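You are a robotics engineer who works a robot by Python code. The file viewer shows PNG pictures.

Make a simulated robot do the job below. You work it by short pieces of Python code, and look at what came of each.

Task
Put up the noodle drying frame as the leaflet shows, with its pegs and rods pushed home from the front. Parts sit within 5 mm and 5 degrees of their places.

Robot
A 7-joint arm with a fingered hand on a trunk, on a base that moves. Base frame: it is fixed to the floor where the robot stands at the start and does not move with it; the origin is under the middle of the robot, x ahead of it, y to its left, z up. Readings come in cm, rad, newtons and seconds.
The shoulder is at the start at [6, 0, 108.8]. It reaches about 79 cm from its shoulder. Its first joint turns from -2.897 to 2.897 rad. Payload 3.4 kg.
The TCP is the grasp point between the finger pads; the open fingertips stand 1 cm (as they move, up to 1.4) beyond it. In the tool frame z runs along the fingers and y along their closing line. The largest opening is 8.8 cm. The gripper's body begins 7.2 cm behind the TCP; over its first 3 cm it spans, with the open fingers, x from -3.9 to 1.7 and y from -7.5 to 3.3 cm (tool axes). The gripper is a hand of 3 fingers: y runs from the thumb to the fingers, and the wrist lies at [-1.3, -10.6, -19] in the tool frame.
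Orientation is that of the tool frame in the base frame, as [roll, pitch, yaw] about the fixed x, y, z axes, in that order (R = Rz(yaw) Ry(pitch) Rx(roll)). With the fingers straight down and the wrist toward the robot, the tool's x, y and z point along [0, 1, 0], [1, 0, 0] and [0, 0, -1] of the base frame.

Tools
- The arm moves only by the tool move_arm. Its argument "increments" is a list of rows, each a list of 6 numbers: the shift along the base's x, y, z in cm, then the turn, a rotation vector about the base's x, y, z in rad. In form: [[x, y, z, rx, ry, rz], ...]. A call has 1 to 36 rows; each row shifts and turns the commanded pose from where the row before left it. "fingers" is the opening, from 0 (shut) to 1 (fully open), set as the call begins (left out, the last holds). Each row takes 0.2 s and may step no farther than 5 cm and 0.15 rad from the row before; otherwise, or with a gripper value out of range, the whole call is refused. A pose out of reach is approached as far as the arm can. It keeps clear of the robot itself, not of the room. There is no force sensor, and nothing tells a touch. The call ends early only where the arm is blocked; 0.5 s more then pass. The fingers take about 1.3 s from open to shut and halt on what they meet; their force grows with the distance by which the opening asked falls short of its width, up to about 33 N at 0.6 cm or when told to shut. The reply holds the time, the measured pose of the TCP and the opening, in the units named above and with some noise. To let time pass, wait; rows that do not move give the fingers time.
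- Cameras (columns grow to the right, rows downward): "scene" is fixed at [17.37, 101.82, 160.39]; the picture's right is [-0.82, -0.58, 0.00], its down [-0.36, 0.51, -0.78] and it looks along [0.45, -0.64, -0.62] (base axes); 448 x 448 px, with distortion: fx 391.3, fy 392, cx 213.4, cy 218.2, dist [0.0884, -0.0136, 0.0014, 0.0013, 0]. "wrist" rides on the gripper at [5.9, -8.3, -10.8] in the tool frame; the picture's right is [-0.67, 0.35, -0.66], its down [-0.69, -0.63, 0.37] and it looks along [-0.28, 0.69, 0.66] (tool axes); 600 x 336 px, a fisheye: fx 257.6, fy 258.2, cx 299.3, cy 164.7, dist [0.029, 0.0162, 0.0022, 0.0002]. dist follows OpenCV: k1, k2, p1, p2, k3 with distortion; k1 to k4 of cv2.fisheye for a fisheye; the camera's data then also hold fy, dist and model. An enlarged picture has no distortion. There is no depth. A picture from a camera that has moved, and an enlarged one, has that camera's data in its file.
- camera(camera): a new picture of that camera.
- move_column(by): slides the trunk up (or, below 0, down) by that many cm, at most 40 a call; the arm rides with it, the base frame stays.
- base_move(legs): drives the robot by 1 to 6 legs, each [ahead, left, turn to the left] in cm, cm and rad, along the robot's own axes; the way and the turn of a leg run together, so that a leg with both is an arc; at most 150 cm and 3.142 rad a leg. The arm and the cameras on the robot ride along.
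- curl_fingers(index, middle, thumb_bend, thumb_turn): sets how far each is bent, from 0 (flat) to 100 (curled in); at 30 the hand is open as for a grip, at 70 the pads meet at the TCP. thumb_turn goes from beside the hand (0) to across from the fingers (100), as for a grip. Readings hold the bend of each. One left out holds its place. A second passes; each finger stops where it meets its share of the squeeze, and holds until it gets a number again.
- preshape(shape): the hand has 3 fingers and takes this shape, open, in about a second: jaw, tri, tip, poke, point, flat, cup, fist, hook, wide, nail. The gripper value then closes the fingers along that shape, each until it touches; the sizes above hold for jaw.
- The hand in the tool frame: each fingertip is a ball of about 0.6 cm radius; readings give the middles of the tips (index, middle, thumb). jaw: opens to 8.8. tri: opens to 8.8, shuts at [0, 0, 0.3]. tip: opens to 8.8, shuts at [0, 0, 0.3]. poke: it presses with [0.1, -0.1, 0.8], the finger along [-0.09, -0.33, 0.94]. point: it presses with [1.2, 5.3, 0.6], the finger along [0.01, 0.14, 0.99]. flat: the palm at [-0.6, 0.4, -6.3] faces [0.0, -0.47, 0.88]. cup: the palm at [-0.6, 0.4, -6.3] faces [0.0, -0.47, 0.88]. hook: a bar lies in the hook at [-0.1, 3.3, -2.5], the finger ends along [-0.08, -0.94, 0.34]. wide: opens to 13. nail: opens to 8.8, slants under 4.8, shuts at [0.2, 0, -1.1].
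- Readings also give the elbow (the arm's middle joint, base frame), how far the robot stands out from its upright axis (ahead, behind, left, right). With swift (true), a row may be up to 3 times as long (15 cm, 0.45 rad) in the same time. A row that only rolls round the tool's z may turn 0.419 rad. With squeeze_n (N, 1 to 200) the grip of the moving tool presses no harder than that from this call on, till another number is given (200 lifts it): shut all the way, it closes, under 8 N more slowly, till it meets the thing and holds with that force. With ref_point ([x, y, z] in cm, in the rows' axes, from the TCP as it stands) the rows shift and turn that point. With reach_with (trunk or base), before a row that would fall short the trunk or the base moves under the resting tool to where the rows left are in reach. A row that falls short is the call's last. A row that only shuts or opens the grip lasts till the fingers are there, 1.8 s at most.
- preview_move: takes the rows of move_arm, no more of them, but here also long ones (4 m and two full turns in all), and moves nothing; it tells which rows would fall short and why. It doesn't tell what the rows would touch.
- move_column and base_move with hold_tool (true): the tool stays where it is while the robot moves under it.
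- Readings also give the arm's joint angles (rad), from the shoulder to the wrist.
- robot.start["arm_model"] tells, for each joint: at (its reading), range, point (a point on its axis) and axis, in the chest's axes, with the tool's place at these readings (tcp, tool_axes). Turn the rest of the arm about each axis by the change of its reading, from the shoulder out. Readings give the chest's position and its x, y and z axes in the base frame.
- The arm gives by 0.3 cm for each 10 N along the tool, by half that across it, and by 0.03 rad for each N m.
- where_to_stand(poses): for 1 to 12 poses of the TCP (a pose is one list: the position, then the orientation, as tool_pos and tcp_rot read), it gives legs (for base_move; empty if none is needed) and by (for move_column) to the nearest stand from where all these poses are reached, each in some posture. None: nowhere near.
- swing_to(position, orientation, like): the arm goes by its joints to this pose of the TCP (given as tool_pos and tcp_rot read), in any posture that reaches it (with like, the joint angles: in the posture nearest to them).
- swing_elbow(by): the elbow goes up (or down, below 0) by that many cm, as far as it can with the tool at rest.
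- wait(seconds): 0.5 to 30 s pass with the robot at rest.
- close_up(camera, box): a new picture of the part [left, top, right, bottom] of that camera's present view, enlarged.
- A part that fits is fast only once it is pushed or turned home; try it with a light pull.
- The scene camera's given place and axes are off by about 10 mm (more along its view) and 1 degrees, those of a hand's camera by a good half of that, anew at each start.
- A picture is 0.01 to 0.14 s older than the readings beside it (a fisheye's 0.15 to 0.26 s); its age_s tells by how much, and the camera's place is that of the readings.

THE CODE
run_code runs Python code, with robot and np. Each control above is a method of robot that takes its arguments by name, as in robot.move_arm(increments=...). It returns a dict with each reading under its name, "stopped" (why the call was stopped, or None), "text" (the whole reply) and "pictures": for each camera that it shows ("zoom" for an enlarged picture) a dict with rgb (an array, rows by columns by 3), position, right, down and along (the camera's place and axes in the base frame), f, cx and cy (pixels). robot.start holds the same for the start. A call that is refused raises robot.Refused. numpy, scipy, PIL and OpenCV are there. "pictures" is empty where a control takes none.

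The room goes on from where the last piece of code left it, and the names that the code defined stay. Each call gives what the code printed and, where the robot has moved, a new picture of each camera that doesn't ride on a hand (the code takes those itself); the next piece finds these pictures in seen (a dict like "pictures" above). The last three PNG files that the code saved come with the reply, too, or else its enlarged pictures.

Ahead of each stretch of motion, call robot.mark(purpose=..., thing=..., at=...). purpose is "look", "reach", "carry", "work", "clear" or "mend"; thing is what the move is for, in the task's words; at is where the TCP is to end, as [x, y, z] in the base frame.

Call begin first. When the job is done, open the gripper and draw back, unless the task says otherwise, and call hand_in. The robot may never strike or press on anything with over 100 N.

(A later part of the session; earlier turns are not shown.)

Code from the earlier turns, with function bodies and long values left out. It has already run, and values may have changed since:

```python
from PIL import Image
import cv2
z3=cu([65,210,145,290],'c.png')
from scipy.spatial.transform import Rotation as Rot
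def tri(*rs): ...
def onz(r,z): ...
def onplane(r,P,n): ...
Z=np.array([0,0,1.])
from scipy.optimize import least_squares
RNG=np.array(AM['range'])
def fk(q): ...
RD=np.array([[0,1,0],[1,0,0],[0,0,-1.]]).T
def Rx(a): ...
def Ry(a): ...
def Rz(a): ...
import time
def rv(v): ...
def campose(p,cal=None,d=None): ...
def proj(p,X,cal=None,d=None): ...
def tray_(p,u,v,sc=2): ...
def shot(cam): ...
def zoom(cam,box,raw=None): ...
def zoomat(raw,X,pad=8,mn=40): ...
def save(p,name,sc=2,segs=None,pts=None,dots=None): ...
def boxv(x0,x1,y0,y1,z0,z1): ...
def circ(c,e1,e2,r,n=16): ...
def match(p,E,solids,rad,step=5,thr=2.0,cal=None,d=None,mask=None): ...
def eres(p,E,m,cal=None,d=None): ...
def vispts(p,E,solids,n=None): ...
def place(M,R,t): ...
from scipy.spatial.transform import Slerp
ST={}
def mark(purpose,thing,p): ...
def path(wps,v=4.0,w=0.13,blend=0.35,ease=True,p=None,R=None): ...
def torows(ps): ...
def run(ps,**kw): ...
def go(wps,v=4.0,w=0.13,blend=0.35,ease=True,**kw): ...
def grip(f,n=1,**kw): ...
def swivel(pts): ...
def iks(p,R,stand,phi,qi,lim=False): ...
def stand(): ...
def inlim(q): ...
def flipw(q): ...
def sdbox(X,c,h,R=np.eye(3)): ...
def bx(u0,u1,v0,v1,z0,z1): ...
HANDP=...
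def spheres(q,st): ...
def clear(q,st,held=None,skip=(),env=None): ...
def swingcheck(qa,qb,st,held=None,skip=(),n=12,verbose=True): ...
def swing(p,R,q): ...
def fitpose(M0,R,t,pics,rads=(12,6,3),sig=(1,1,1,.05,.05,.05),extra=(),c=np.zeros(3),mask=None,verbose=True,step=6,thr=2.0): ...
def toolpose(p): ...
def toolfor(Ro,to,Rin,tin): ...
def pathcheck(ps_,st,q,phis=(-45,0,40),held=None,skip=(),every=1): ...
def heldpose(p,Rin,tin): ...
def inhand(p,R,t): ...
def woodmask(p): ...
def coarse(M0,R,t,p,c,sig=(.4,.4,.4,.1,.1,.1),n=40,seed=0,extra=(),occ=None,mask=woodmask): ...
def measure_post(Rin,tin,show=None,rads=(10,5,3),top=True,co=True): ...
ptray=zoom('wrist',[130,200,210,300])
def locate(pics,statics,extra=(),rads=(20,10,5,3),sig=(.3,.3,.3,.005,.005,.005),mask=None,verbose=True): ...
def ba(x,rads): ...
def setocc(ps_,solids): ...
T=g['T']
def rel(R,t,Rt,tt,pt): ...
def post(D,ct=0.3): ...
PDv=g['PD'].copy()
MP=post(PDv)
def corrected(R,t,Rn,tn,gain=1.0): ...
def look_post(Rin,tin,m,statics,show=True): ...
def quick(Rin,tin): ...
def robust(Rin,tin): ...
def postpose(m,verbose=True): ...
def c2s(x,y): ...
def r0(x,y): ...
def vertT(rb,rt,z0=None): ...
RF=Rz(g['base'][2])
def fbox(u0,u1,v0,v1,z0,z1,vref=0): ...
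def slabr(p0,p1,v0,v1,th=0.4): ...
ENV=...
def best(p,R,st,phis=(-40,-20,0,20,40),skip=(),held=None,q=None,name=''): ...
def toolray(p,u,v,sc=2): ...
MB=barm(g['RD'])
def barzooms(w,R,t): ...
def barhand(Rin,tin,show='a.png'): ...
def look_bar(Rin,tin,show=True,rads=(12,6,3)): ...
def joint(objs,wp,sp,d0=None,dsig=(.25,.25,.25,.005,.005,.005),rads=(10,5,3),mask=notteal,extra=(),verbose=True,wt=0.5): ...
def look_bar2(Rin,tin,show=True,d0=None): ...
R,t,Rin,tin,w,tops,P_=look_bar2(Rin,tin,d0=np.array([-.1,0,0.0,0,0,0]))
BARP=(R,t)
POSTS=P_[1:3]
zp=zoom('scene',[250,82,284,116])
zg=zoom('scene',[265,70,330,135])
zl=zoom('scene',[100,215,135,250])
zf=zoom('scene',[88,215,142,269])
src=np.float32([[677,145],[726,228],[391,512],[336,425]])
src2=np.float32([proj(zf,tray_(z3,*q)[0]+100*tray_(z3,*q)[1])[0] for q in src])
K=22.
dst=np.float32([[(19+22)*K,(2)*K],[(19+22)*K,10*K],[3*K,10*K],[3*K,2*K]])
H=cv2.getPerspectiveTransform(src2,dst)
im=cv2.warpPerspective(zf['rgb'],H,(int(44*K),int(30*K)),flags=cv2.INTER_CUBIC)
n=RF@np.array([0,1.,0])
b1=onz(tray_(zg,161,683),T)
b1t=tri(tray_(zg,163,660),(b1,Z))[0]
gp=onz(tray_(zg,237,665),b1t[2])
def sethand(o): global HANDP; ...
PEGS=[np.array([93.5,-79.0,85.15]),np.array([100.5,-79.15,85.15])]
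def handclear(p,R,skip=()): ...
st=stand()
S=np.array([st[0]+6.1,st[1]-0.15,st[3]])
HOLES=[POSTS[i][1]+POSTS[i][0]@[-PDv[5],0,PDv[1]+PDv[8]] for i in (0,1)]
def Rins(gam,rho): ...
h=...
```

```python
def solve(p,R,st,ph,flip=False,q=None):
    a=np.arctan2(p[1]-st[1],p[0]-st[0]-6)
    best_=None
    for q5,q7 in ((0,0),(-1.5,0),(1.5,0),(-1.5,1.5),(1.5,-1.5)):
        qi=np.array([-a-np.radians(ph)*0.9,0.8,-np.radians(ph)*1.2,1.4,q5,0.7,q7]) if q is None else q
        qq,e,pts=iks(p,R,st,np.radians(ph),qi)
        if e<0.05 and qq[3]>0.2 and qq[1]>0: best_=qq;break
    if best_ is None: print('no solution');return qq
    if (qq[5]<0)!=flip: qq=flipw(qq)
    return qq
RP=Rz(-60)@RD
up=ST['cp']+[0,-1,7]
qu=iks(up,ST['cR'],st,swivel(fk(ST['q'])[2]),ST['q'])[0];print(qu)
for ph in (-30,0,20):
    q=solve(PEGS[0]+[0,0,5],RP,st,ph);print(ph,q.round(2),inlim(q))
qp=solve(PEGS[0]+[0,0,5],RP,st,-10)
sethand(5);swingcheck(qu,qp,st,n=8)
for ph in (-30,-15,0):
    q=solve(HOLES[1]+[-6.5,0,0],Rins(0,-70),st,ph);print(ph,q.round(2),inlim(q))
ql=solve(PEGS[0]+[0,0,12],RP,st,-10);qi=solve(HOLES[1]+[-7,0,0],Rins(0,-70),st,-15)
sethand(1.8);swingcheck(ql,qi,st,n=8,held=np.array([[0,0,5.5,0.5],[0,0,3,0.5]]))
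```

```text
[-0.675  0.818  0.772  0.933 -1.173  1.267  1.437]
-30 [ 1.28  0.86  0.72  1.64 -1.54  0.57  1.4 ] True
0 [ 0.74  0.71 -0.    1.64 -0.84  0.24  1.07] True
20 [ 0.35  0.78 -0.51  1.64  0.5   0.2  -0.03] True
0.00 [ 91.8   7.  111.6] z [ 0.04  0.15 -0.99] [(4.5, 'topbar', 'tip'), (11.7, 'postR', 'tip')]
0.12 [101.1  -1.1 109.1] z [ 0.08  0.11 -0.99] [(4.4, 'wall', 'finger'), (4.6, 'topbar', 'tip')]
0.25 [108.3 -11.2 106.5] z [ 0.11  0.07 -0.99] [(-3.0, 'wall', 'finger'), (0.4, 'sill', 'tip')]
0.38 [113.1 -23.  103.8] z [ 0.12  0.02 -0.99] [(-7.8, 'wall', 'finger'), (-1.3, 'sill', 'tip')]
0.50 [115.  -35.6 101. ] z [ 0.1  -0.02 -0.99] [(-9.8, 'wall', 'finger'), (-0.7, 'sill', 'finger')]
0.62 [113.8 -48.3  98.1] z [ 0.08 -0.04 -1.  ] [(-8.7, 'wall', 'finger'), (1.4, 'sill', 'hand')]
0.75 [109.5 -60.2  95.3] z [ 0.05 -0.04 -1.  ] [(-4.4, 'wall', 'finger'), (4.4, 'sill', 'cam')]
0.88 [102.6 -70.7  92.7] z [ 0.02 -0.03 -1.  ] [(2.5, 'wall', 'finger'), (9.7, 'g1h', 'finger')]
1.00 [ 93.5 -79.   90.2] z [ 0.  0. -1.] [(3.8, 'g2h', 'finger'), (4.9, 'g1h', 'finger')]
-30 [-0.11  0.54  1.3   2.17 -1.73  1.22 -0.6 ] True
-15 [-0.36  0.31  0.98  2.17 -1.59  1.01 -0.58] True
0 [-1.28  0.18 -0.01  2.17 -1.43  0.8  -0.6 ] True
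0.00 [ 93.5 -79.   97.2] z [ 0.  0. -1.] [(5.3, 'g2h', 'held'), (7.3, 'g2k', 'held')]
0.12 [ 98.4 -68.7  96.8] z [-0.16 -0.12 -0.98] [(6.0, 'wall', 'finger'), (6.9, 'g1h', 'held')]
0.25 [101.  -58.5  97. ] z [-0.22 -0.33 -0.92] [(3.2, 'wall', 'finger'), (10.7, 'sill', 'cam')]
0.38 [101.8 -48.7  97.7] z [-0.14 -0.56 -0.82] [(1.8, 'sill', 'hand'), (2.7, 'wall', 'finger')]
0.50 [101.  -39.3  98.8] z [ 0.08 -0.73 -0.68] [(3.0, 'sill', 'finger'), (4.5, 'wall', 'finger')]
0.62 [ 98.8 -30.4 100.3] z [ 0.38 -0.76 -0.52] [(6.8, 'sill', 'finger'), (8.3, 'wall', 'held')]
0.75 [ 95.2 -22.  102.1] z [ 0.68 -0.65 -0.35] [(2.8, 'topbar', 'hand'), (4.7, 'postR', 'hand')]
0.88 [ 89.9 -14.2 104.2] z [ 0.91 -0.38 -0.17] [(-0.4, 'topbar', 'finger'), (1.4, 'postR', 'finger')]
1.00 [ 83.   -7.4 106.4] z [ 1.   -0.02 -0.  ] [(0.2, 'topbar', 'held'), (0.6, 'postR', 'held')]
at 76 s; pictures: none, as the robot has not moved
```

```python
p=ST['cp']+[0,0,0.45]
up=p+[0,-1,7]
wps=[(up,ST['cR']),([91,-22,112.5],Rz(-20)@RD),([93.5,-73,102],RP),(PEGS[0]+[0,0,8],RP),(PEGS[0]+[0,0,4],RP)]
pp=path(wps,v=4.7,p=p)
sethand(6.2);pathcheck(pp[:4],st,ST['q'],phis=(-40,0))
sethand(3.6);pathcheck(pp[4:],st,ST['q'],phis=(-50,-20,15),every=3)
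```

```text
0 [ 92.   8. 108.]  |-40 q567 [-1.3  1.3  1.5] (1.0, 'topbar', 'tip') |0 q567 [-0.6  1.   1.4] (1.0, 'topbar', 'tip')
1 [ 92.   6. 112.]  |-40 q567 [-1.3  1.3  1.5] (4.6, 'topbar', 'tip') |0 q567 [-0.6  1.1  1.3] (4.6, 'topbar', 'tip')
2 [ 92.   2. 112.]  |-40 q567 [-1.3  1.3  1.5] (5.2, 'topbar', 'tip') |0 q567 [-0.6  1.1  1.3] (5.2, 'topbar', 'tip')
3 [ 92.  -3. 112.]  |-40 q567 [-1.3  1.4  1.6] (3.9, 'postR', 'tip') |0 q567 [-0.6  1.   1.4] (3.9, 'postR', 'tip')
0 [ 91.  -7. 112.]  |-50 q567 [-1.4  1.5  1.7] (3.0, 'postR', 'tip') |-20 q567 [-1.   1.2  1.5] (3.0, 'postR', 'tip') |15 q567 [-0.3  0.9  1.2] (3.0, 'postR', 'tip')
3 [ 91. -21. 112.]  |-50 q567 [-1.4  1.5  1.7] (10.5, 'topbar', 'tip') |-20 q567 [-1.   1.2  1.5] (10.5, 'topbar', 'tip') |15 q567 [-0.4  0.9  1.1] (10.5, 'topbar', 'tip')
6 [ 92. -35. 110.]  |-50 q567 [-1.4  1.4  1.6] (13.3, 'sill', 'finger') |-20 q567 [-1.   1.1  1.5] (13.3, 'sill', 'finger') |15 q567 [-0.3  0.7  1. ] (13.3, 'sill', 'finger')
9 [ 92. -49. 107.]  |-50 q567 [-1.4  1.3  1.5] (12.9, 'wall', 'finger') |-20 q567 [-1.   0.9  1.3] (12.9, 'wall', 'finger') |15 q567 [-0.2  0.6  0.7] (12.9, 'wall', 'finger')
12 [ 93. -63. 104.]  |-50 q567 [-1.5  1.1  1.4] (12.3, 'wall', 'finger') |-20 q567 [-1.1  0.7  1.2] (12.3, 'wall', 'finger') |15 q567 [-0.   0.4  0.5] (12.3, 'wall', 'finger')
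15 [ 93. -75.  99.]  |-50 q567 [-1.6  1.   1.3] (7.2, 'g1h', 'tip') |-20 q567 [-1.1  0.6  1.2] (7.2, 'g1h', 'tip') |15 q567 [0.  0.4 0.4] (7.2, 'g1h', 'tip')
18 [ 94. -79.  89.]  |-50 q567 [-1.8  0.8  1.4] (3.5, 'g2h', 'finger') |-20 q567 [-1.4  0.4  1.4] (3.5, 'g2h', 'finger') |15 q567 [0.1 0.2 0.3] (3.5, 'g2h', 'finger')
at 76 s; pictures: none, as the robot has not moved
```

```python
mark('clear','top bar',up)
r=run([(p,ST['cR'])]*2,fingers=0.72)
if r['grip_width']<5.6: r=grip(0.72)
run(pp[:2])
mark('reach','peg',PEGS[0]-[0,0,0.4])
run(pp[2:],fingers=0.42)
print(np.degrees(swivel(fk(ST['q'])[2])),clear(ST['q'],stand())[:3],ST['r']['fingertips'])
w=shot('wrist');save(w,'a.png',pts=PEGS)
wP=zoomat(w,[PEGS[0]+[0,0,1],PEGS[0]-[0,0,6]],mn=90);save(wP,'b.png',1.5,pts=PEGS)
wQ=zoomat(w,[PEGS[1]+[0,0,1],PEGS[1]-[0,0,6]],mn=90);save(wQ,'c.png',1.5,pts=PEGS)
```

```text
t=76.9 stop=None tcp=[ 91.74   7.98 105.03] w=5.66 q=[-0.66  0.88  0.75  1.05 -1.25  1.16  1.57] elbow=[ 71. -25. 126.] base=[ 48.553 -40.38   -0.008] chestz=111.1 err=[-0.07 -0.    0.01] rot=[-0.08  0.13 -0.01]
t=78.1 stop=None tcp=[ 91.67   6.39 111.27] w=6.39 q=[-0.62  0.8   0.83  1.   -1.2   1.27  1.47] elbow=[ 70. -27. 128.] base=[ 48.553 -40.38   -0.008] chestz=111.2 err=[-0.11  0.06 -0.25] rot=[-0.05 -0.13  0.09]
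t=82.9 stop=None tcp=[ 93.6  -79.23  89.45] w=3.60 q=[ 0.72  0.75 -0.02  1.6  -0.78  0.24  1.02] elbow=[ 70. -54. 128.] base=[ 48.553 -40.38   -0.008] chestz=111.1 err=[ 0.1  -0.23  0.3 ] rot=[ 0.13  0.07 -0.09]
0.9309448315605446 [(3.8, 'g2h', 'finger'), (6.1, 'g1h', 'finger'), (6.5, 'g2k', 'finger')] [[0.51, 2.42, 0.28], [-0.94, 2.43, 0.3], [-0.03, -2.43, 0.25]]
at 83 s; pictures: scene, a.png, b.png, c.png
```

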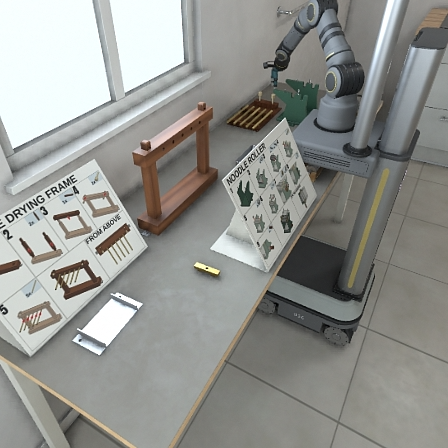

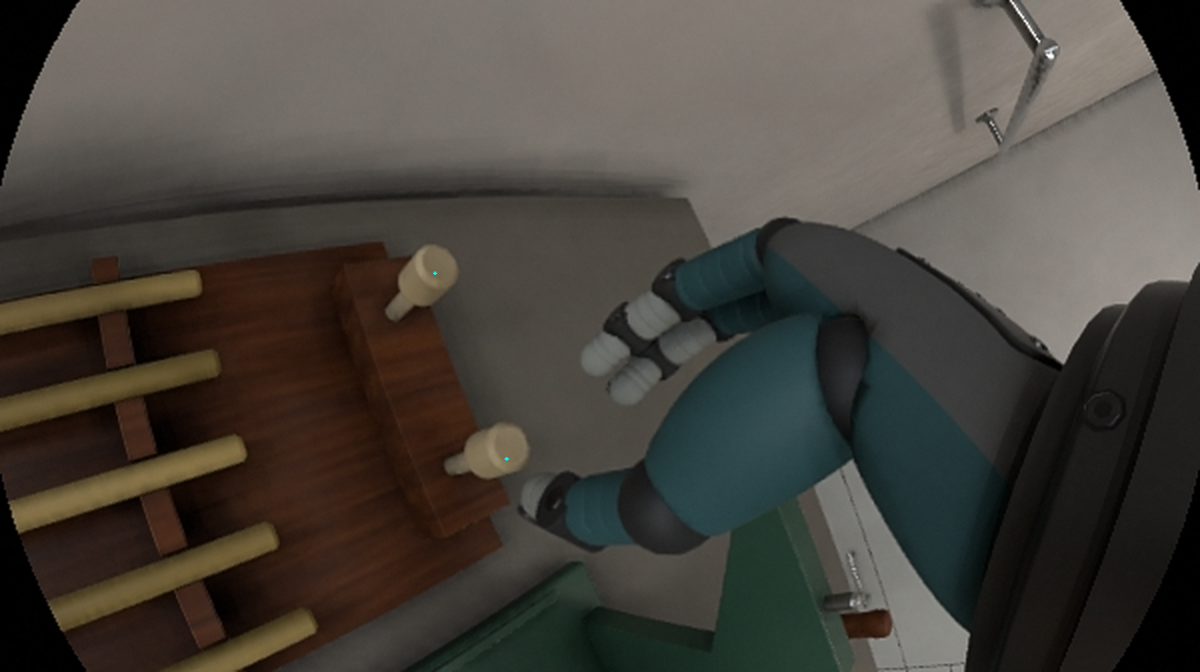

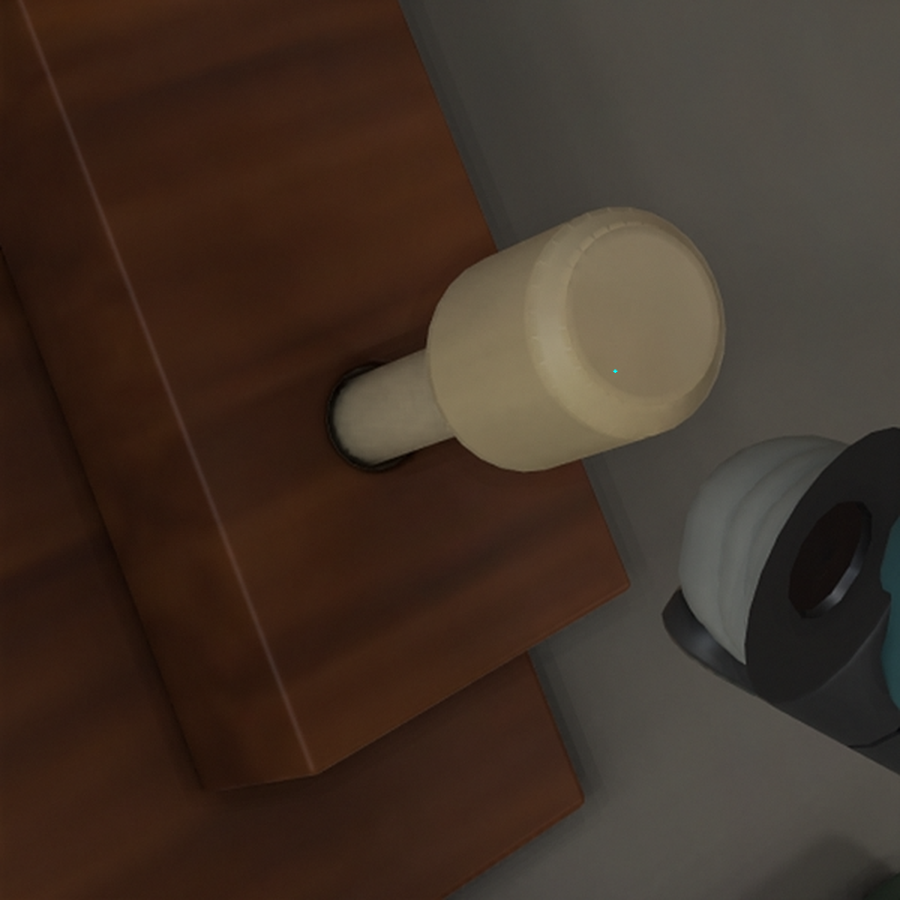

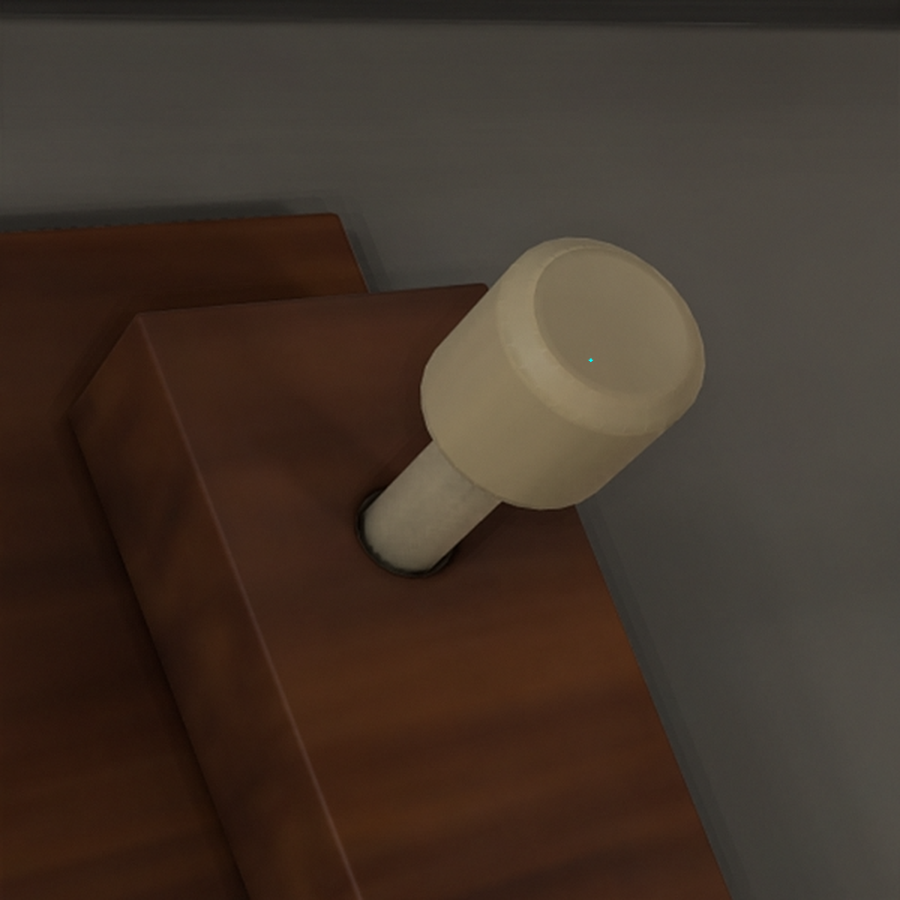

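```python
lib8='''
def basis(a):
    e1=np.cross(a,[0.3,0.5,0.81]);e1/=np.linalg.norm(e1);return e1,np.cross(a,e1)
def latheE(o,P,a,segs,circs,n=20):
    """segs: (s0,s1,r) cylinders; circs: (s,r)"""
    e1,e2=basis(a);dv=o-P;dv=dv-a*(dv@a);D=np.linalg.norm(dv);dv=dv/D;sd=np.cross(a,dv);E=[]
    for s0,s1,r in segs:
        c=r/D;sn=np.sqrt(max(1-c*c,0))
        for k in(1,-1): off=r*(c*dv+k*sn*sd);E.append((P+a*s0+off,P+a*s1+off))
    for s,r in circs: E+=circ(P+a*s,dv,sd,r*1.006,n)
    return np.array(E)
def latheS(P,a,parts,n=16):
    e1,e2=basis(a);t=np.arange(n)*2*np.pi/n;C=np.outer(np.cos(t),e1)+np.outer(np.sin(t),e2)
    return [np.vstack([P+a*s+r*C for s,r in part]) for part in parts]
def beige(p,q,X):
    if '_bg' not in p:
        im=cv2.GaussianBlur(p['rgb'],(3,3),0).astype(float);m=(im[...,1]>im[...,2]*1.13+1)&(im[...,1]>im[...,0]*0.8)&(im[...,0]>im[...,1]*0.98)&(im[...,1]>35)
        p['_bm']=m;p['_bg']=cv2.dilate(cv2.erode(m.astype(np.uint8),np.ones((3,3),np.uint8)),np.ones((p.get('dil',21),)*2,np.uint8))
    return p['_bg'][np.clip(q[:,1].astype(int),0,p['rgb'].shape[0]-1),np.clip(q[:,0].astype(int),0,p['rgb'].shape[1]-1)]>0
def fitlathe(shape,P,a,pics,D=None,Dsig=None,rads=(20,10,5,3),sig=(.5,.5,.5,.1,.1),s0=0.,extra=(),mask=beige,verbose=True,wt=0.5,prior=None):
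    """shape(D)->(segs,circs,parts). pivot at s0."""
    e1,e2=basis(a);nd=0 if Dsig is None else len(D);x=np.zeros(5+nd);sg=np.r_[sig,Dsig] if nd else np.array(sig);c=P+a*s0
    def st_(x):
        an=a+x[3]*e1+x[4]*e2;an=an/np.linalg.norm(an);return c+x[:3]-an*s0,an,shape(D+x[5:] if nd else D)
    os_=[campose(p)[0] for p in pics]
    for rad in rads:
        Pn,an,sh=st_(x);S=latheS(Pn,an,sh[2])+list(extra);k=max(1,rad/4)
        ms=[match(p,latheE(o,Pn,an,sh[0],sh[1]),S,rad*min(2,max(0.6,p['f']/1200)),step=4,mask=mask,thr=2.5) for p,o in zip(pics,os_)]
        def f(x):
            Pn,an,sh=st_(x);r=np.concatenate([eres(p,latheE(o,Pn,an,sh[0],sh[1]),m)/max(1,p['f']/1600) for p,o,m in zip(pics,os_,ms)])
            return np.r_[np.sign(r)*np.sqrt(np.log1p(r*r/k/k))*wt,x/sg,[] if prior is None else prior(Pn,an)]
        s=least_squares(f,x,x_scale=sg,max_nfev=30);x=s.x
    if verbose:
        C=np.linalg.inv(s.jac.T@s.jac);print('lathe n',[len(m[0]) for m in ms],'med %.2f'%(np.median(abs(s.fun))/wt),'shift',x[:3].round(2),'tilt %.1f'%np.degrees(np.hypot(*x[3:5])),'sd',np.sqrt(np.diag(C))[:3].round(2))
    Pn,an,_=st_(x);return (Pn,an,D+x[5:]) if nd else (Pn,an)
def lathepts(p,shape,D,P,a,extra=()):
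    sh=shape(D);return vispts(p,latheE(campose(p)[0],P,a,sh[0],sh[1]),latheS(P,a,sh[2])+list(extra))
def pegshape(D):
    rh,lh,ch,rs,L,ct=D
    return [(ch,lh,rh),(lh,L-ct,rs)],[(0,rh-ch),(ch,rh),(lh,rh),(L-ct,rs),(L,rs-ct*0.7)],[[(0,rh-ch),(ch,rh),(lh,rh)],[(lh,rs),(L-ct,rs),(L,rs-ct*0.7)]]
'''
open('lib8.py','w').write(lib8);exec(lib8)
PGD=np.array([0.8,1.8,0.2,0.36,6.3,0.15])
block=[boxv(90,104,-81,-76.9,78,81.05)]
s=shot('scene');zp=zoom('scene',[250,82,284,116])
res=[]
for pg,pic,q1,q2 in zip(PEGS,(wP,wQ),((643,309),(615,320)),((612,328),(271,260))):
    X,e=tri(tray_(pic,*q1,1.5),tray_(zp,*q2));print(X,e)
    res.append(fitlathe(pegshape,X,-Z,[pic,zp],PGD,Dsig=[.1,.2,.1,.1,.001,.001],extra=block));print(res[-1])
save(wP,'b.png',1.3,pts=lathepts(wP,pegshape,res[0][2],*res[0][:2],block));save(zp,'c.png',1.5,pts=np.r_[lathepts(zp,pegshape,res[0][2],*res[0][:2],block),lathepts(zp,pegshape,res[1][2],*res[1][:2],block)])
tp,Rt=toolpose(w);print('tool by cam',tp,'read',ST['p'],'cmd',ST['cp'])
```

```text
[ 93.781 -79.517  85.099] [0.05, 0.05]
lathe n [267, 86] med 0.36 shift [0.01 0.05 0.  ] tilt 0.8 sd [0.   0.04 0.06]
(array([ 93.786, -79.463,  85.099]), array([-0.001, -0.013, -1.   ]), array([0.907, 1.81 , 0.21 , 0.401, 6.3  , 0.15 ]))
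[100.751 -79.541  85.134] [0.07, 0.07]
lathe n [260, 88] med 0.42 shift [0.   0.09 0.09] tilt 1.1 sd [0.03 0.05 0.07]
(array([100.751, -79.448,  85.227]), array([ 0.009, -0.017, -1.   ]), array([0.901, 1.799, 0.214, 0.4  , 6.3  , 0.15 ]))
tool by cam [ 93.659 -79.238  89.462] read [ 93.597 -79.226  89.45 ] cmd [ 93.5  -79.    89.15]
at 83 s; pictures: b.png, c.png
```

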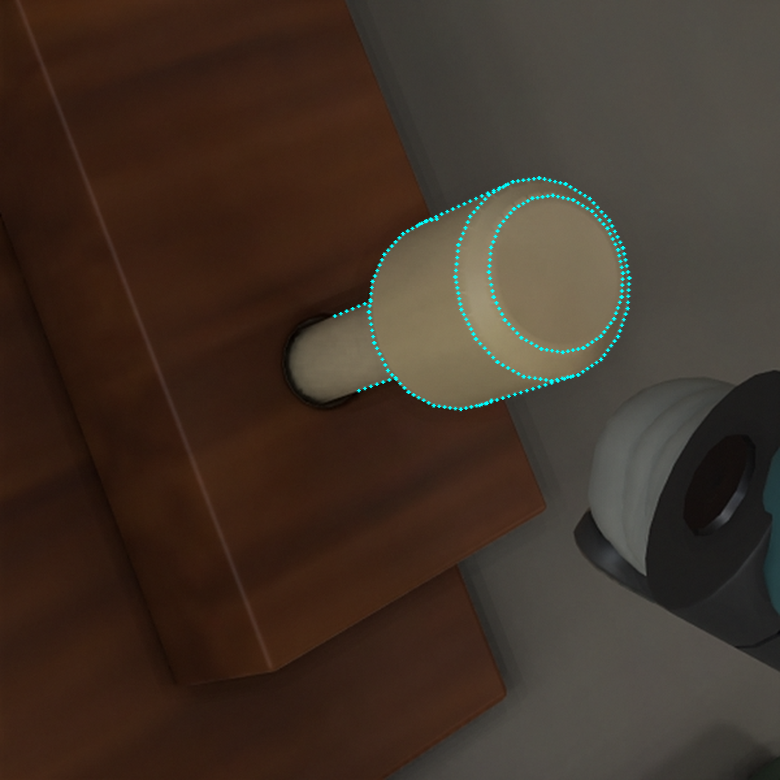

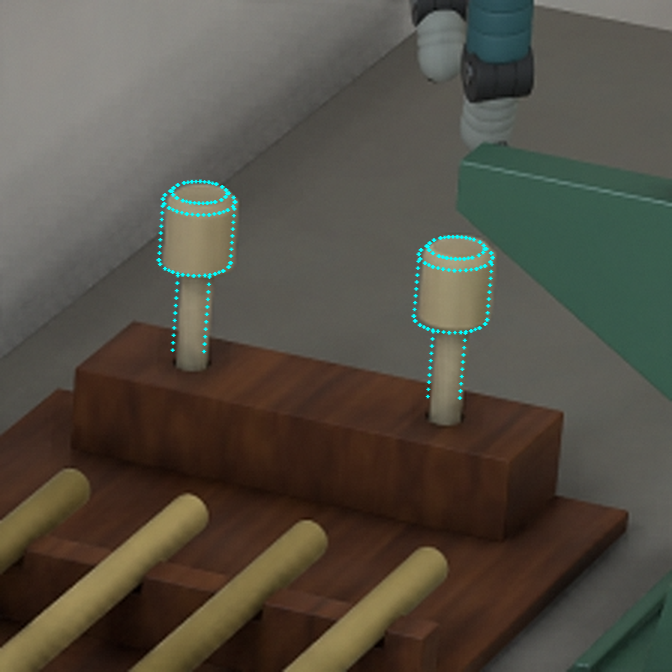

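```python
PGD=np.array([0.9,1.8,0.2,0.4,6.3,0.15])
off=tp-ST['cp']
PEGS=[res[0][0],res[1][0]]
G=PEGS[0]-RP@np.array([-0.12,-0.15,-0.45])-off
mark('reach','peg',G)
go([(G+[0,0,2],RP),(G,RP)],v=1.8)
r=grip(0.0,squeeze_n=12);print(r['fingertips'],r['bend'])
w=shot('wrist');s=shot('scene');a=zoomat(w,[PEGS[0]+[0,0,1],PEGS[0]-[0,0,5]],mn=110);b=zoom('scene',[250,75,290,115])
Pp,ap=fitlathe(pegshape,PEGS[0],-Z,[a,b],PGD,extra=block,sig=(.3,.3,.3,.05,.05))
save(a,'a.png',1.5,pts=lathepts(a,pegshape,PGD,Pp,ap,block));save(b,'b.png',2,pts=lathepts(b,pegshape,PGD,Pp,ap,block))
tp,Rt=toolpose(w);Pin,ain=Rt.T@(Pp-tp),Rt.T@ap;print(Pin,ain)
```

```text
t=84.1 stop=None tcp=[ 93.88 -79.37  84.69] w=3.60 q=[ 0.62  0.89 -0.16  1.56 -0.79  0.13  1.11] elbow=[ 72. -54. 125.] base=[ 48.553 -40.38   -0.008] chestz=111.1 err=[ 0.08 -0.08  0.35] rot=[ 0.03  0.02 -0.03]
t=86.4 stop=None tcp=[ 93.86 -79.36  84.69] w=1.04 q=[ 0.61  0.88 -0.16  1.56 -0.79  0.13  1.12] elbow=[ 72. -54. 125.] base=[ 48.553 -40.38   -0.008] chestz=111.1 err=[ 0.05 -0.07  0.35] rot=[-0.03 -0.02 -0.03]
[[0.47, 1.02, 0.31], [-0.87, 1.15, 0.29], [0.06, -1.34, 0.23]] [66.0, 66.0, 64.0, 100.0]
lathe n [179, 62] med 0.49 shift [-0.18  0.13  0.12] tilt 2.5 sd [0.   0.04 0.03]
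[-0.203 -0.12  -0.571] [0.032 0.026 0.999]
at 86 s; pictures: scene, a.png, b.png
```

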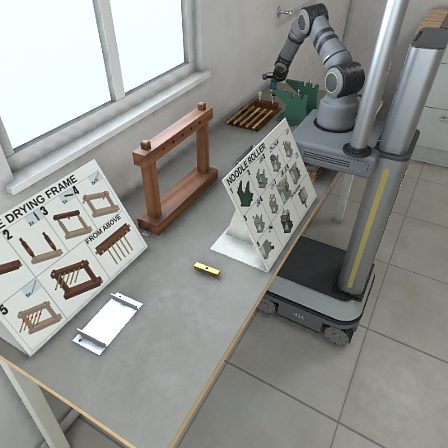

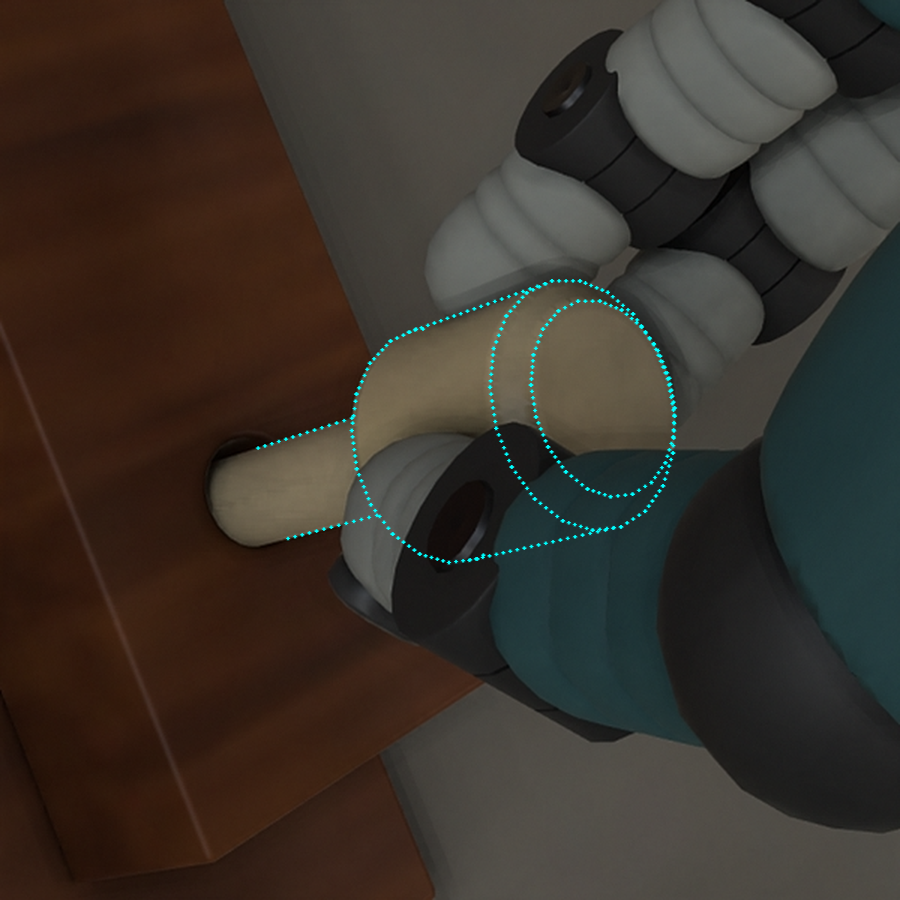

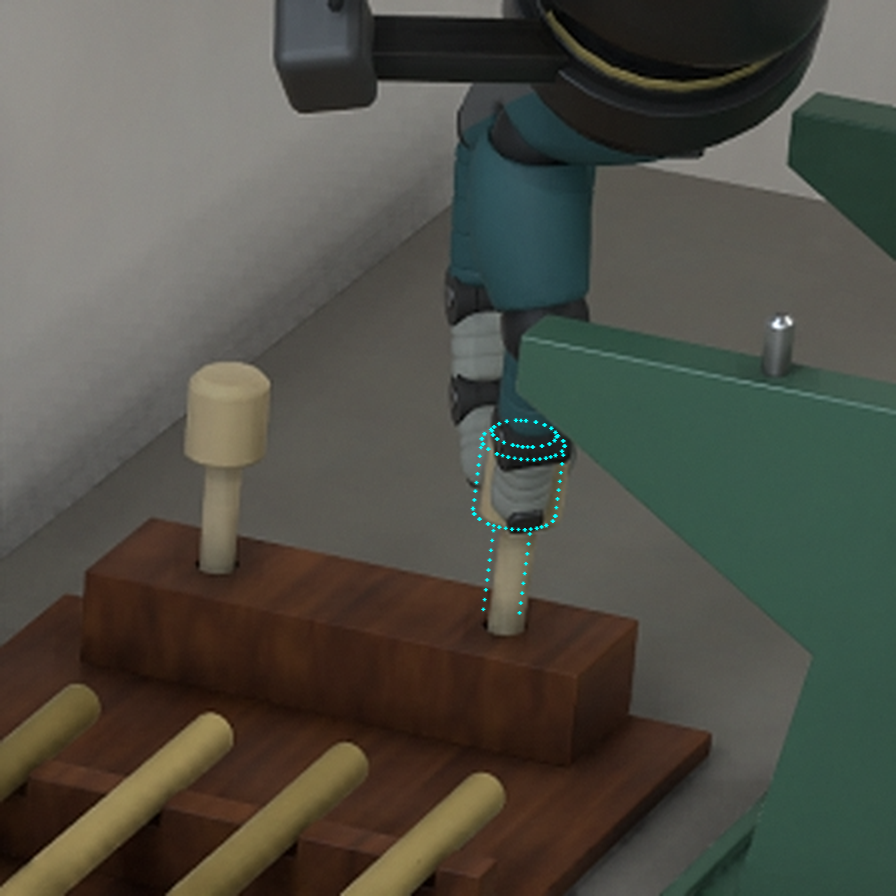

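```python
RI=Rins(0,-70)
print(np.degrees(Rot.from_matrix(RI@RP.T).as_rotvec()))
sl=Slerp([0,1],Rot.from_matrix([RP,RI]))
tipin=Pin+ain*6.3
pe=HOLES[1]+RF@[-1.9,0,0.15]-RI@tipin;print(pe)
c0=ST['cp']
wps=[(c0+[0,0,13],RP),([88,-52,107],sl(0.45).as_matrix()),(pe+[0,-14,2],sl(0.93).as_matrix()),(pe,RI)]
pp0=[(c0+[0,0,k],RP) for k in (0.6,1.5,2.8)]
pp=path(wps,v=4.5,w=0.135,p=pp0[-1][0]);print(len(pp))
sethand(1.8);HP=np.array([[0,0,5.3,0.5],[0,0,3,0.5]])
pathcheck(pp,stand(),ST['q'],phis=(-50,-20,10),held=HP,every=2)
print(robot.preview_move(increments=torows(pp0+pp))['text'])
```

```text
[ 104.077  -38.813 -104.676]
[ 82.375  -7.245 106.593]
25
0 [ 94. -79.  90.]  |-50 q567 [-1.8  0.8  1.4] (3.5, 'g2h', 'finger') |-20 q567 [-1.4  0.5  1.4] (3.5, 'g2h', 'finger') |10 q567 [-0.2  0.2  0.6] (3.5, 'g2h', 'finger')
2 [ 94. -78.  97.]  |-50 q567 [-1.6  0.9  1.2] (6.1, 'g2h', 'held') |-20 q567 [-1.1  0.6  1.1] (6.1, 'g2h', 'held') |10 q567 [-0.1  0.4  0.4] (6.1, 'g2h', 'held')
4 [ 92. -72. 100.]  |-50 q567 [-1.4  1.   1.4] (3.7, 'g1h', 'held') |-20 q567 [-0.9  0.7  1.2] (3.7, 'g1h', 'held') |10 q567 [0.1 0.5 0.6] (3.7, 'g1h', 'held')
6 [ 91. -66. 102.]  |-50 q567 [-1.2  1.   1.7] (6.7, 'g1h', 'held') |-20 q567 [-0.7  0.7  1.4] (6.7, 'g1h', 'held') |10 q567 [0.2 0.6 0.7] (6.7, 'g1h', 'held')
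8 [ 90. -60. 104.]  |-50 q567 [-1.   1.1  1.9] (12.3, 'g1q', 'finger') |-20 q567 [-0.5  0.8  1.5] (12.3, 'g1q', 'finger') |10 q567 [0.3 0.7 0.9] (12.3, 'g1q', 'finger')
10 [ 88. -54. 106.]  |-50 q567 [-0.9  1.   2.2] (16.3, 'g1q', 'finger') |-20 q567 [-0.3  0.8  1.7] (16.3, 'g1q', 'finger') |10 q567 [0.4 0.8 1.1] (16.3, 'g1q', 'finger')
12 [ 87. -48. 107.]  |-50 q567 [-0.8  1.   2.5] (16.7, 'sill', 'held') |-20 q567 [-0.2  0.8  2. ] (16.7, 'sill', 'held') |10 q567 [0.5 0.8 1.4] (16.7, 'sill', 'held')
14 [ 86. -41. 108.]  |-50 q567 [-0.8  0.9  3. ] (17.0, 'sill', 'held') |-20 q567 [-0.2  0.7  2.4] (17.0, 'sill', 'held') |10 q567 [0.6 0.8 1.7] (17.0, 'sill', 'held')
16 [ 85. -35. 108.]  |-50 q567 [-1.1  0.9 -2.6] (17.8, 'sill', 'held') |-20 q567 [-0.4  0.6 -3.1] (17.8, 'sill', 'held') |10 q567 [0.6 0.6 2.3] (17.8, 'sill', 'held')
18 [ 84. -28. 108.]  |-50 q567 [-1.4  1.  -1.8] (13.0, 'rleaf', 'hand') |-20 q567 [-1.1  0.6 -2. ] (13.0, 'rleaf', 'hand') |10 q567 [ 0.   0.3 -2.9] (13.0, 'rleaf', 'hand')
20 [ 83. -22. 108.]  |-50 q567 [-1.7  1.3 -1.1] (7.8, 'rleaf', 'hand') |-20 q567 [-1.5  0.9 -1.1] (7.8, 'rleaf', 'hand') |10 q567 [-1.   0.4 -1.3] (7.8, 'rleaf', 'hand')
22 [ 82. -13. 107.]  |-50 q567 [-1.9  1.5 -0.8] (2.3, 'topbar', 'held') |-20 q567 [-1.6  1.  -0.7] (2.3, 'topbar', 'held') |10 q567 [-1.3  0.6 -0.8] (2.3, 'topbar', 'held')
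24 [ 82.  -7. 107.]  |-50 q567 [-1.9  1.5 -0.7] (1.0, 'topbar', 'held') |-20 q567 [-1.6  1.1 -0.6] (1.0, 'topbar', 'held') |10 q567 [-1.3  0.7 -0.6] (1.0, 'topbar', 'held')
would fall short: row 19, 20, 21, 22, 23, 24, 25, 26, 27 (row 19: joint 4 at its end (1 is at the shoulder); short by 2.6 cm and 0.105 rad; another posture of the arm reaches the last pose; with reach_with the robot looks for a place from which the rows are in reach)
fingertips at the last pose, as now bent (base frame): [[83.0, 0.6, 105.5], [82.9, 2.0, 105.8], [82.9, 0.2, 107.8]]
at 86 s; pictures: scene
```

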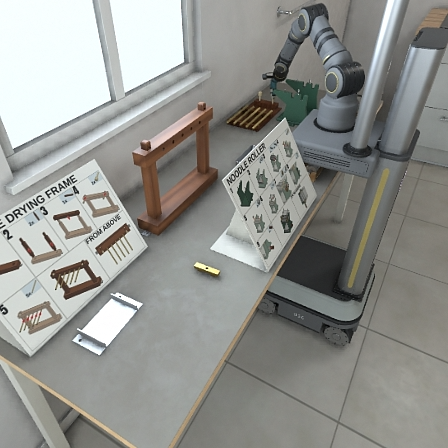

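```python
lib9='''
def fkT(q,st):
    p,R,pts=fk(q);Rc=Rot.from_euler('z',st[2]).as_matrix();c=np.array([st[0],st[1],st[3]]);return Rc@p+c,Rc@R
def packenv(skip=()):
    B=[b for k,b in ENV.items() if k not in skip];return np.array([b[0] for b in B],float),np.array([b[1] for b in B],float),np.array([b[2] for b in B],float)
def dists(q,st,held,PE):
    S,N,p,R=spheres(q,st)
    if held is not None: S=np.r_[S,np.c_[held[:,:3]@R.T+p,held[:,3]]]
    qq=abs(np.einsum('sbi,bij->sbj',S[:,None,:3]-PE[0][None],PE[2]))-PE[1][None]
    d=np.linalg.norm(np.maximum(qq,0),axis=2)+np.minimum(qq.max(2),0)-S[:,3:4]
    return d.min(1),p,R
def plan(qa,qb,st,held=None,margin=5.,skip=(),n=14,init=None):
    PE=packenv(skip);ts=np.linspace(0,1,n+1);da=dists(qa,st,held,PE)[0];db=dists(qb,st,held,PE)[0]
    def Q(x,ts):
        c1=qa+(qb-qa)/3+x[:7];c2=qa+(qb-qa)*2/3+x[7:];t=ts[:,None];return (1-t)**3*qa+3*t*(1-t)**2*c1+3*t*t*(1-t)*c2+t**3*qb
    def f(x):
        qs=Q(x,ts);r=[np.diff(qs,axis=0).ravel()*3];P_=[]
        for t,q in zip(ts,qs):
            d,p,R=dists(q,st,held,PE);P_.append(p)
            m=np.minimum(margin,np.minimum(da+t*25,db+(1-t)*25))
            r+=[np.maximum(m-d,0)*0.7,np.maximum(q-RNG[:,1]+0.25,0)*5,np.maximum(RNG[:,0]+0.25-q,0)*5,[max(min(0.35,qa[5],qb[5])-q[5],0)*3]]
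        r.append(np.diff(P_,axis=0).ravel()*0.18);return np.concatenate(r)
    s=least_squares(f,np.zeros(14) if init is None else init,max_nfev=25);return Q(s.x,np.linspace(0,1,61))
def jpath(qs,st,pa,Ra,pb,Rb_):
    """poses along a joint path, bent to end exactly at the given poses"""
    F=[fkT(q,st) for q in qs];e0=pa-F[0][0];e1=pb-F[-1][0];r0=Rot.from_matrix(Ra@F[0][1].T).as_rotvec();r1=Rot.from_matrix(Rb_@F[-1][1].T).as_rotvec();n=len(F)-1
    return [(p+e0*(1-i/n)+e1*i/n,rv(r0*(1-i/n)+r1*i/n)@R) for i,(p,R) in enumerate(F)][1:]
def resample(poses,v=4.5,w=0.135,p=None,R=None):
    return path(poses,v=v,w=w,blend=0.0,p=p,R=R)
def qcheck(qs,st,held=None,every=6,skip=()):
    for q in qs[::every]:
        p,R=fkT(q,st);print(p.round(0),q.round(1),'sw%.0f'%np.degrees(swivel(fk(q)[2])),clear(q,st,held,skip)[0])
'''
open('lib9.py','w').write(lib9);exec(lib9)
st=stand()
pa=c0+[0,0,9];qa=iks(pa,RP,st,0.0,ST['q'])[0];qb=solve(pe,RI,st,-15);print(qa,qb)
t0=time.time();qs=plan(qa,qb,st,HP);print(time.time()-t0)
qcheck(qs,st,HP)
poses_=jpath(qs,st,pa,RP,pe,RI)
pp=path([(pa,RP)]+poses_,v=4.5,w=0.135,blend=0.45,p=pp0[-1][0]);print(len(pp))
print(robot.preview_move(increments=torows(pp0+pp)[:36])['text'])
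```

```text
[ 0.736  0.654 -0.     1.615 -0.641  0.305  0.863] [-0.364  0.304  1.011  2.175 -1.567  1.032 -0.574]
2.5478246212005615
[ 94. -79.  93.] [ 0.7  0.7 -0.   1.6 -0.6  0.3  0.9] sw-0 (4.1, 'g2h', 'tip')
[ 96. -74.  95.] [ 0.7  0.6  0.1  1.7 -0.8  0.4  0.7] sw-2 (5.3, 'g1h', 'tip')
[ 97. -67.  96.] [ 0.6  0.5  0.2  1.8 -0.9  0.5  0.6] sw-4 (4.7, 'g1h', 'held')
[ 97. -58.  97.] [ 0.4  0.4  0.3  1.9 -0.9  0.6  0.4] sw-6 (6.9, 'wall', 'hand')
[ 95. -50.  97.] [ 0.3  0.3  0.4  2.  -1.   0.8  0.3] sw-7 (7.7, 'sill', 'hand')
[ 92. -43.  98.] [ 0.2  0.3  0.5  2.1 -1.   0.9  0.2] sw-8 (11.1, 'sill', 'finger')
[ 89. -37. 100.] [ 0.1  0.2  0.6  2.2 -1.1  1.   0. ] sw-8 (11.9, 'topbar', 'wrist')
[ 87. -32. 101.] [-0.1  0.2  0.7  2.2 -1.1  1.1 -0.1] sw-8 (9.6, 'rleaf', 'wrist')
[ 86. -26. 102.] [-0.2  0.2  0.9  2.3 -1.2  1.1 -0.3] sw-9 (6.3, 'rleaf', 'wrist')
[ 84. -18. 104.] [-0.3  0.2  0.9  2.3 -1.4  1.1 -0.4] sw-11 (5.2, 'rleaf', 'wrist')
[ 82.  -7. 107.] [-0.4  0.3  1.   2.2 -1.6  1.  -0.6] sw-15 (1.0, 'topbar', 'held')
32
every row is in reach
fingertips at the last pose, as now bent (base frame): [[83.0, 0.6, 105.4], [82.9, 1.9, 105.8], [82.9, 0.2, 107.7]]
at 86 s; pictures: scene
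```

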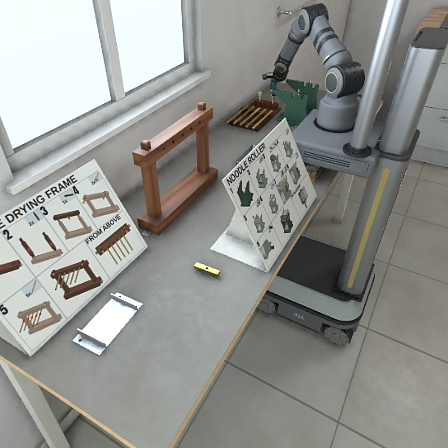

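```python
print(min(clear(q,st,HP)[0] for q in qs[:-3]),[clear(q,st,HP)[0] for q in qs[-6:]])
mark('carry','peg',pe+[6.5,0,0])
run(pp0+pp)
print(np.degrees(swivel(fk(ST['q'])[2])),clear(ST['q'],stand())[:3],ST['r']['fingertips'])
w=shot('wrist');s=shot('scene');tp,Rt=toolpose(w);Pp,ap=tp+Rt@Pin,Rt@ain
Mb=place(MB,*BARP);MpL=place(MP,*POSTS[0]);MpR=place(MP,*POSTS[1]);E=np.r_[Mb[0],MpL[0],MpR[0]];SF=Mb[1]+MpL[1]+MpR[1]
save(w,'a.png',pts=np.r_[vispts(w,E,SF),lathepts(w,pegshape,PGD,Pp,ap)])
a=zoomat(w,[HOLES[1],Pp],mn=120);save(a,'b.png',1.5,pts=np.r_[vispts(a,E,SF),lathepts(a,pegshape,PGD,Pp,ap)])
b=zoomat(s,[HOLES[1],Pp],mn=40);save(b,'c.png',2,pts=np.r_[vispts(b,E,SF),lathepts(b,pegshape,PGD,Pp,ap)])
```

```text
(2.4, 'topbar', 'held') [(5.0, 'rleaf', 'hand'), (4.3, 'topbar', 'held'), (2.4, 'topbar', 'held'), (0.4, 'topbar', 'held'), (0.4, 'topbar', 'held'), (1.0, 'topbar', 'held')]
t=94.1 stop=None tcp=[ 82.38  -7.   106.57] w=1.08 q=[-0.36  0.29  0.99  2.18 -1.56  1.   -0.58] elbow=[ 62. -34. 136.] base=[ 48.553 -40.38   -0.008] chestz=111.2 err=[ 0.    0.25 -0.02] rot=[-0.06  0.23  0.11]
-14.027781948850247 [(4.9, 'rleaf', 'hand'), (5.3, 'topbar', 'tip'), (5.8, 'postR', 'tip')] [[0.45, 0.88, 0.34], [-0.93, 1.05, 0.34], [0.04, -1.32, 0.19]]
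at 94 s; pictures: scene, a.png, b.png, c.png
```

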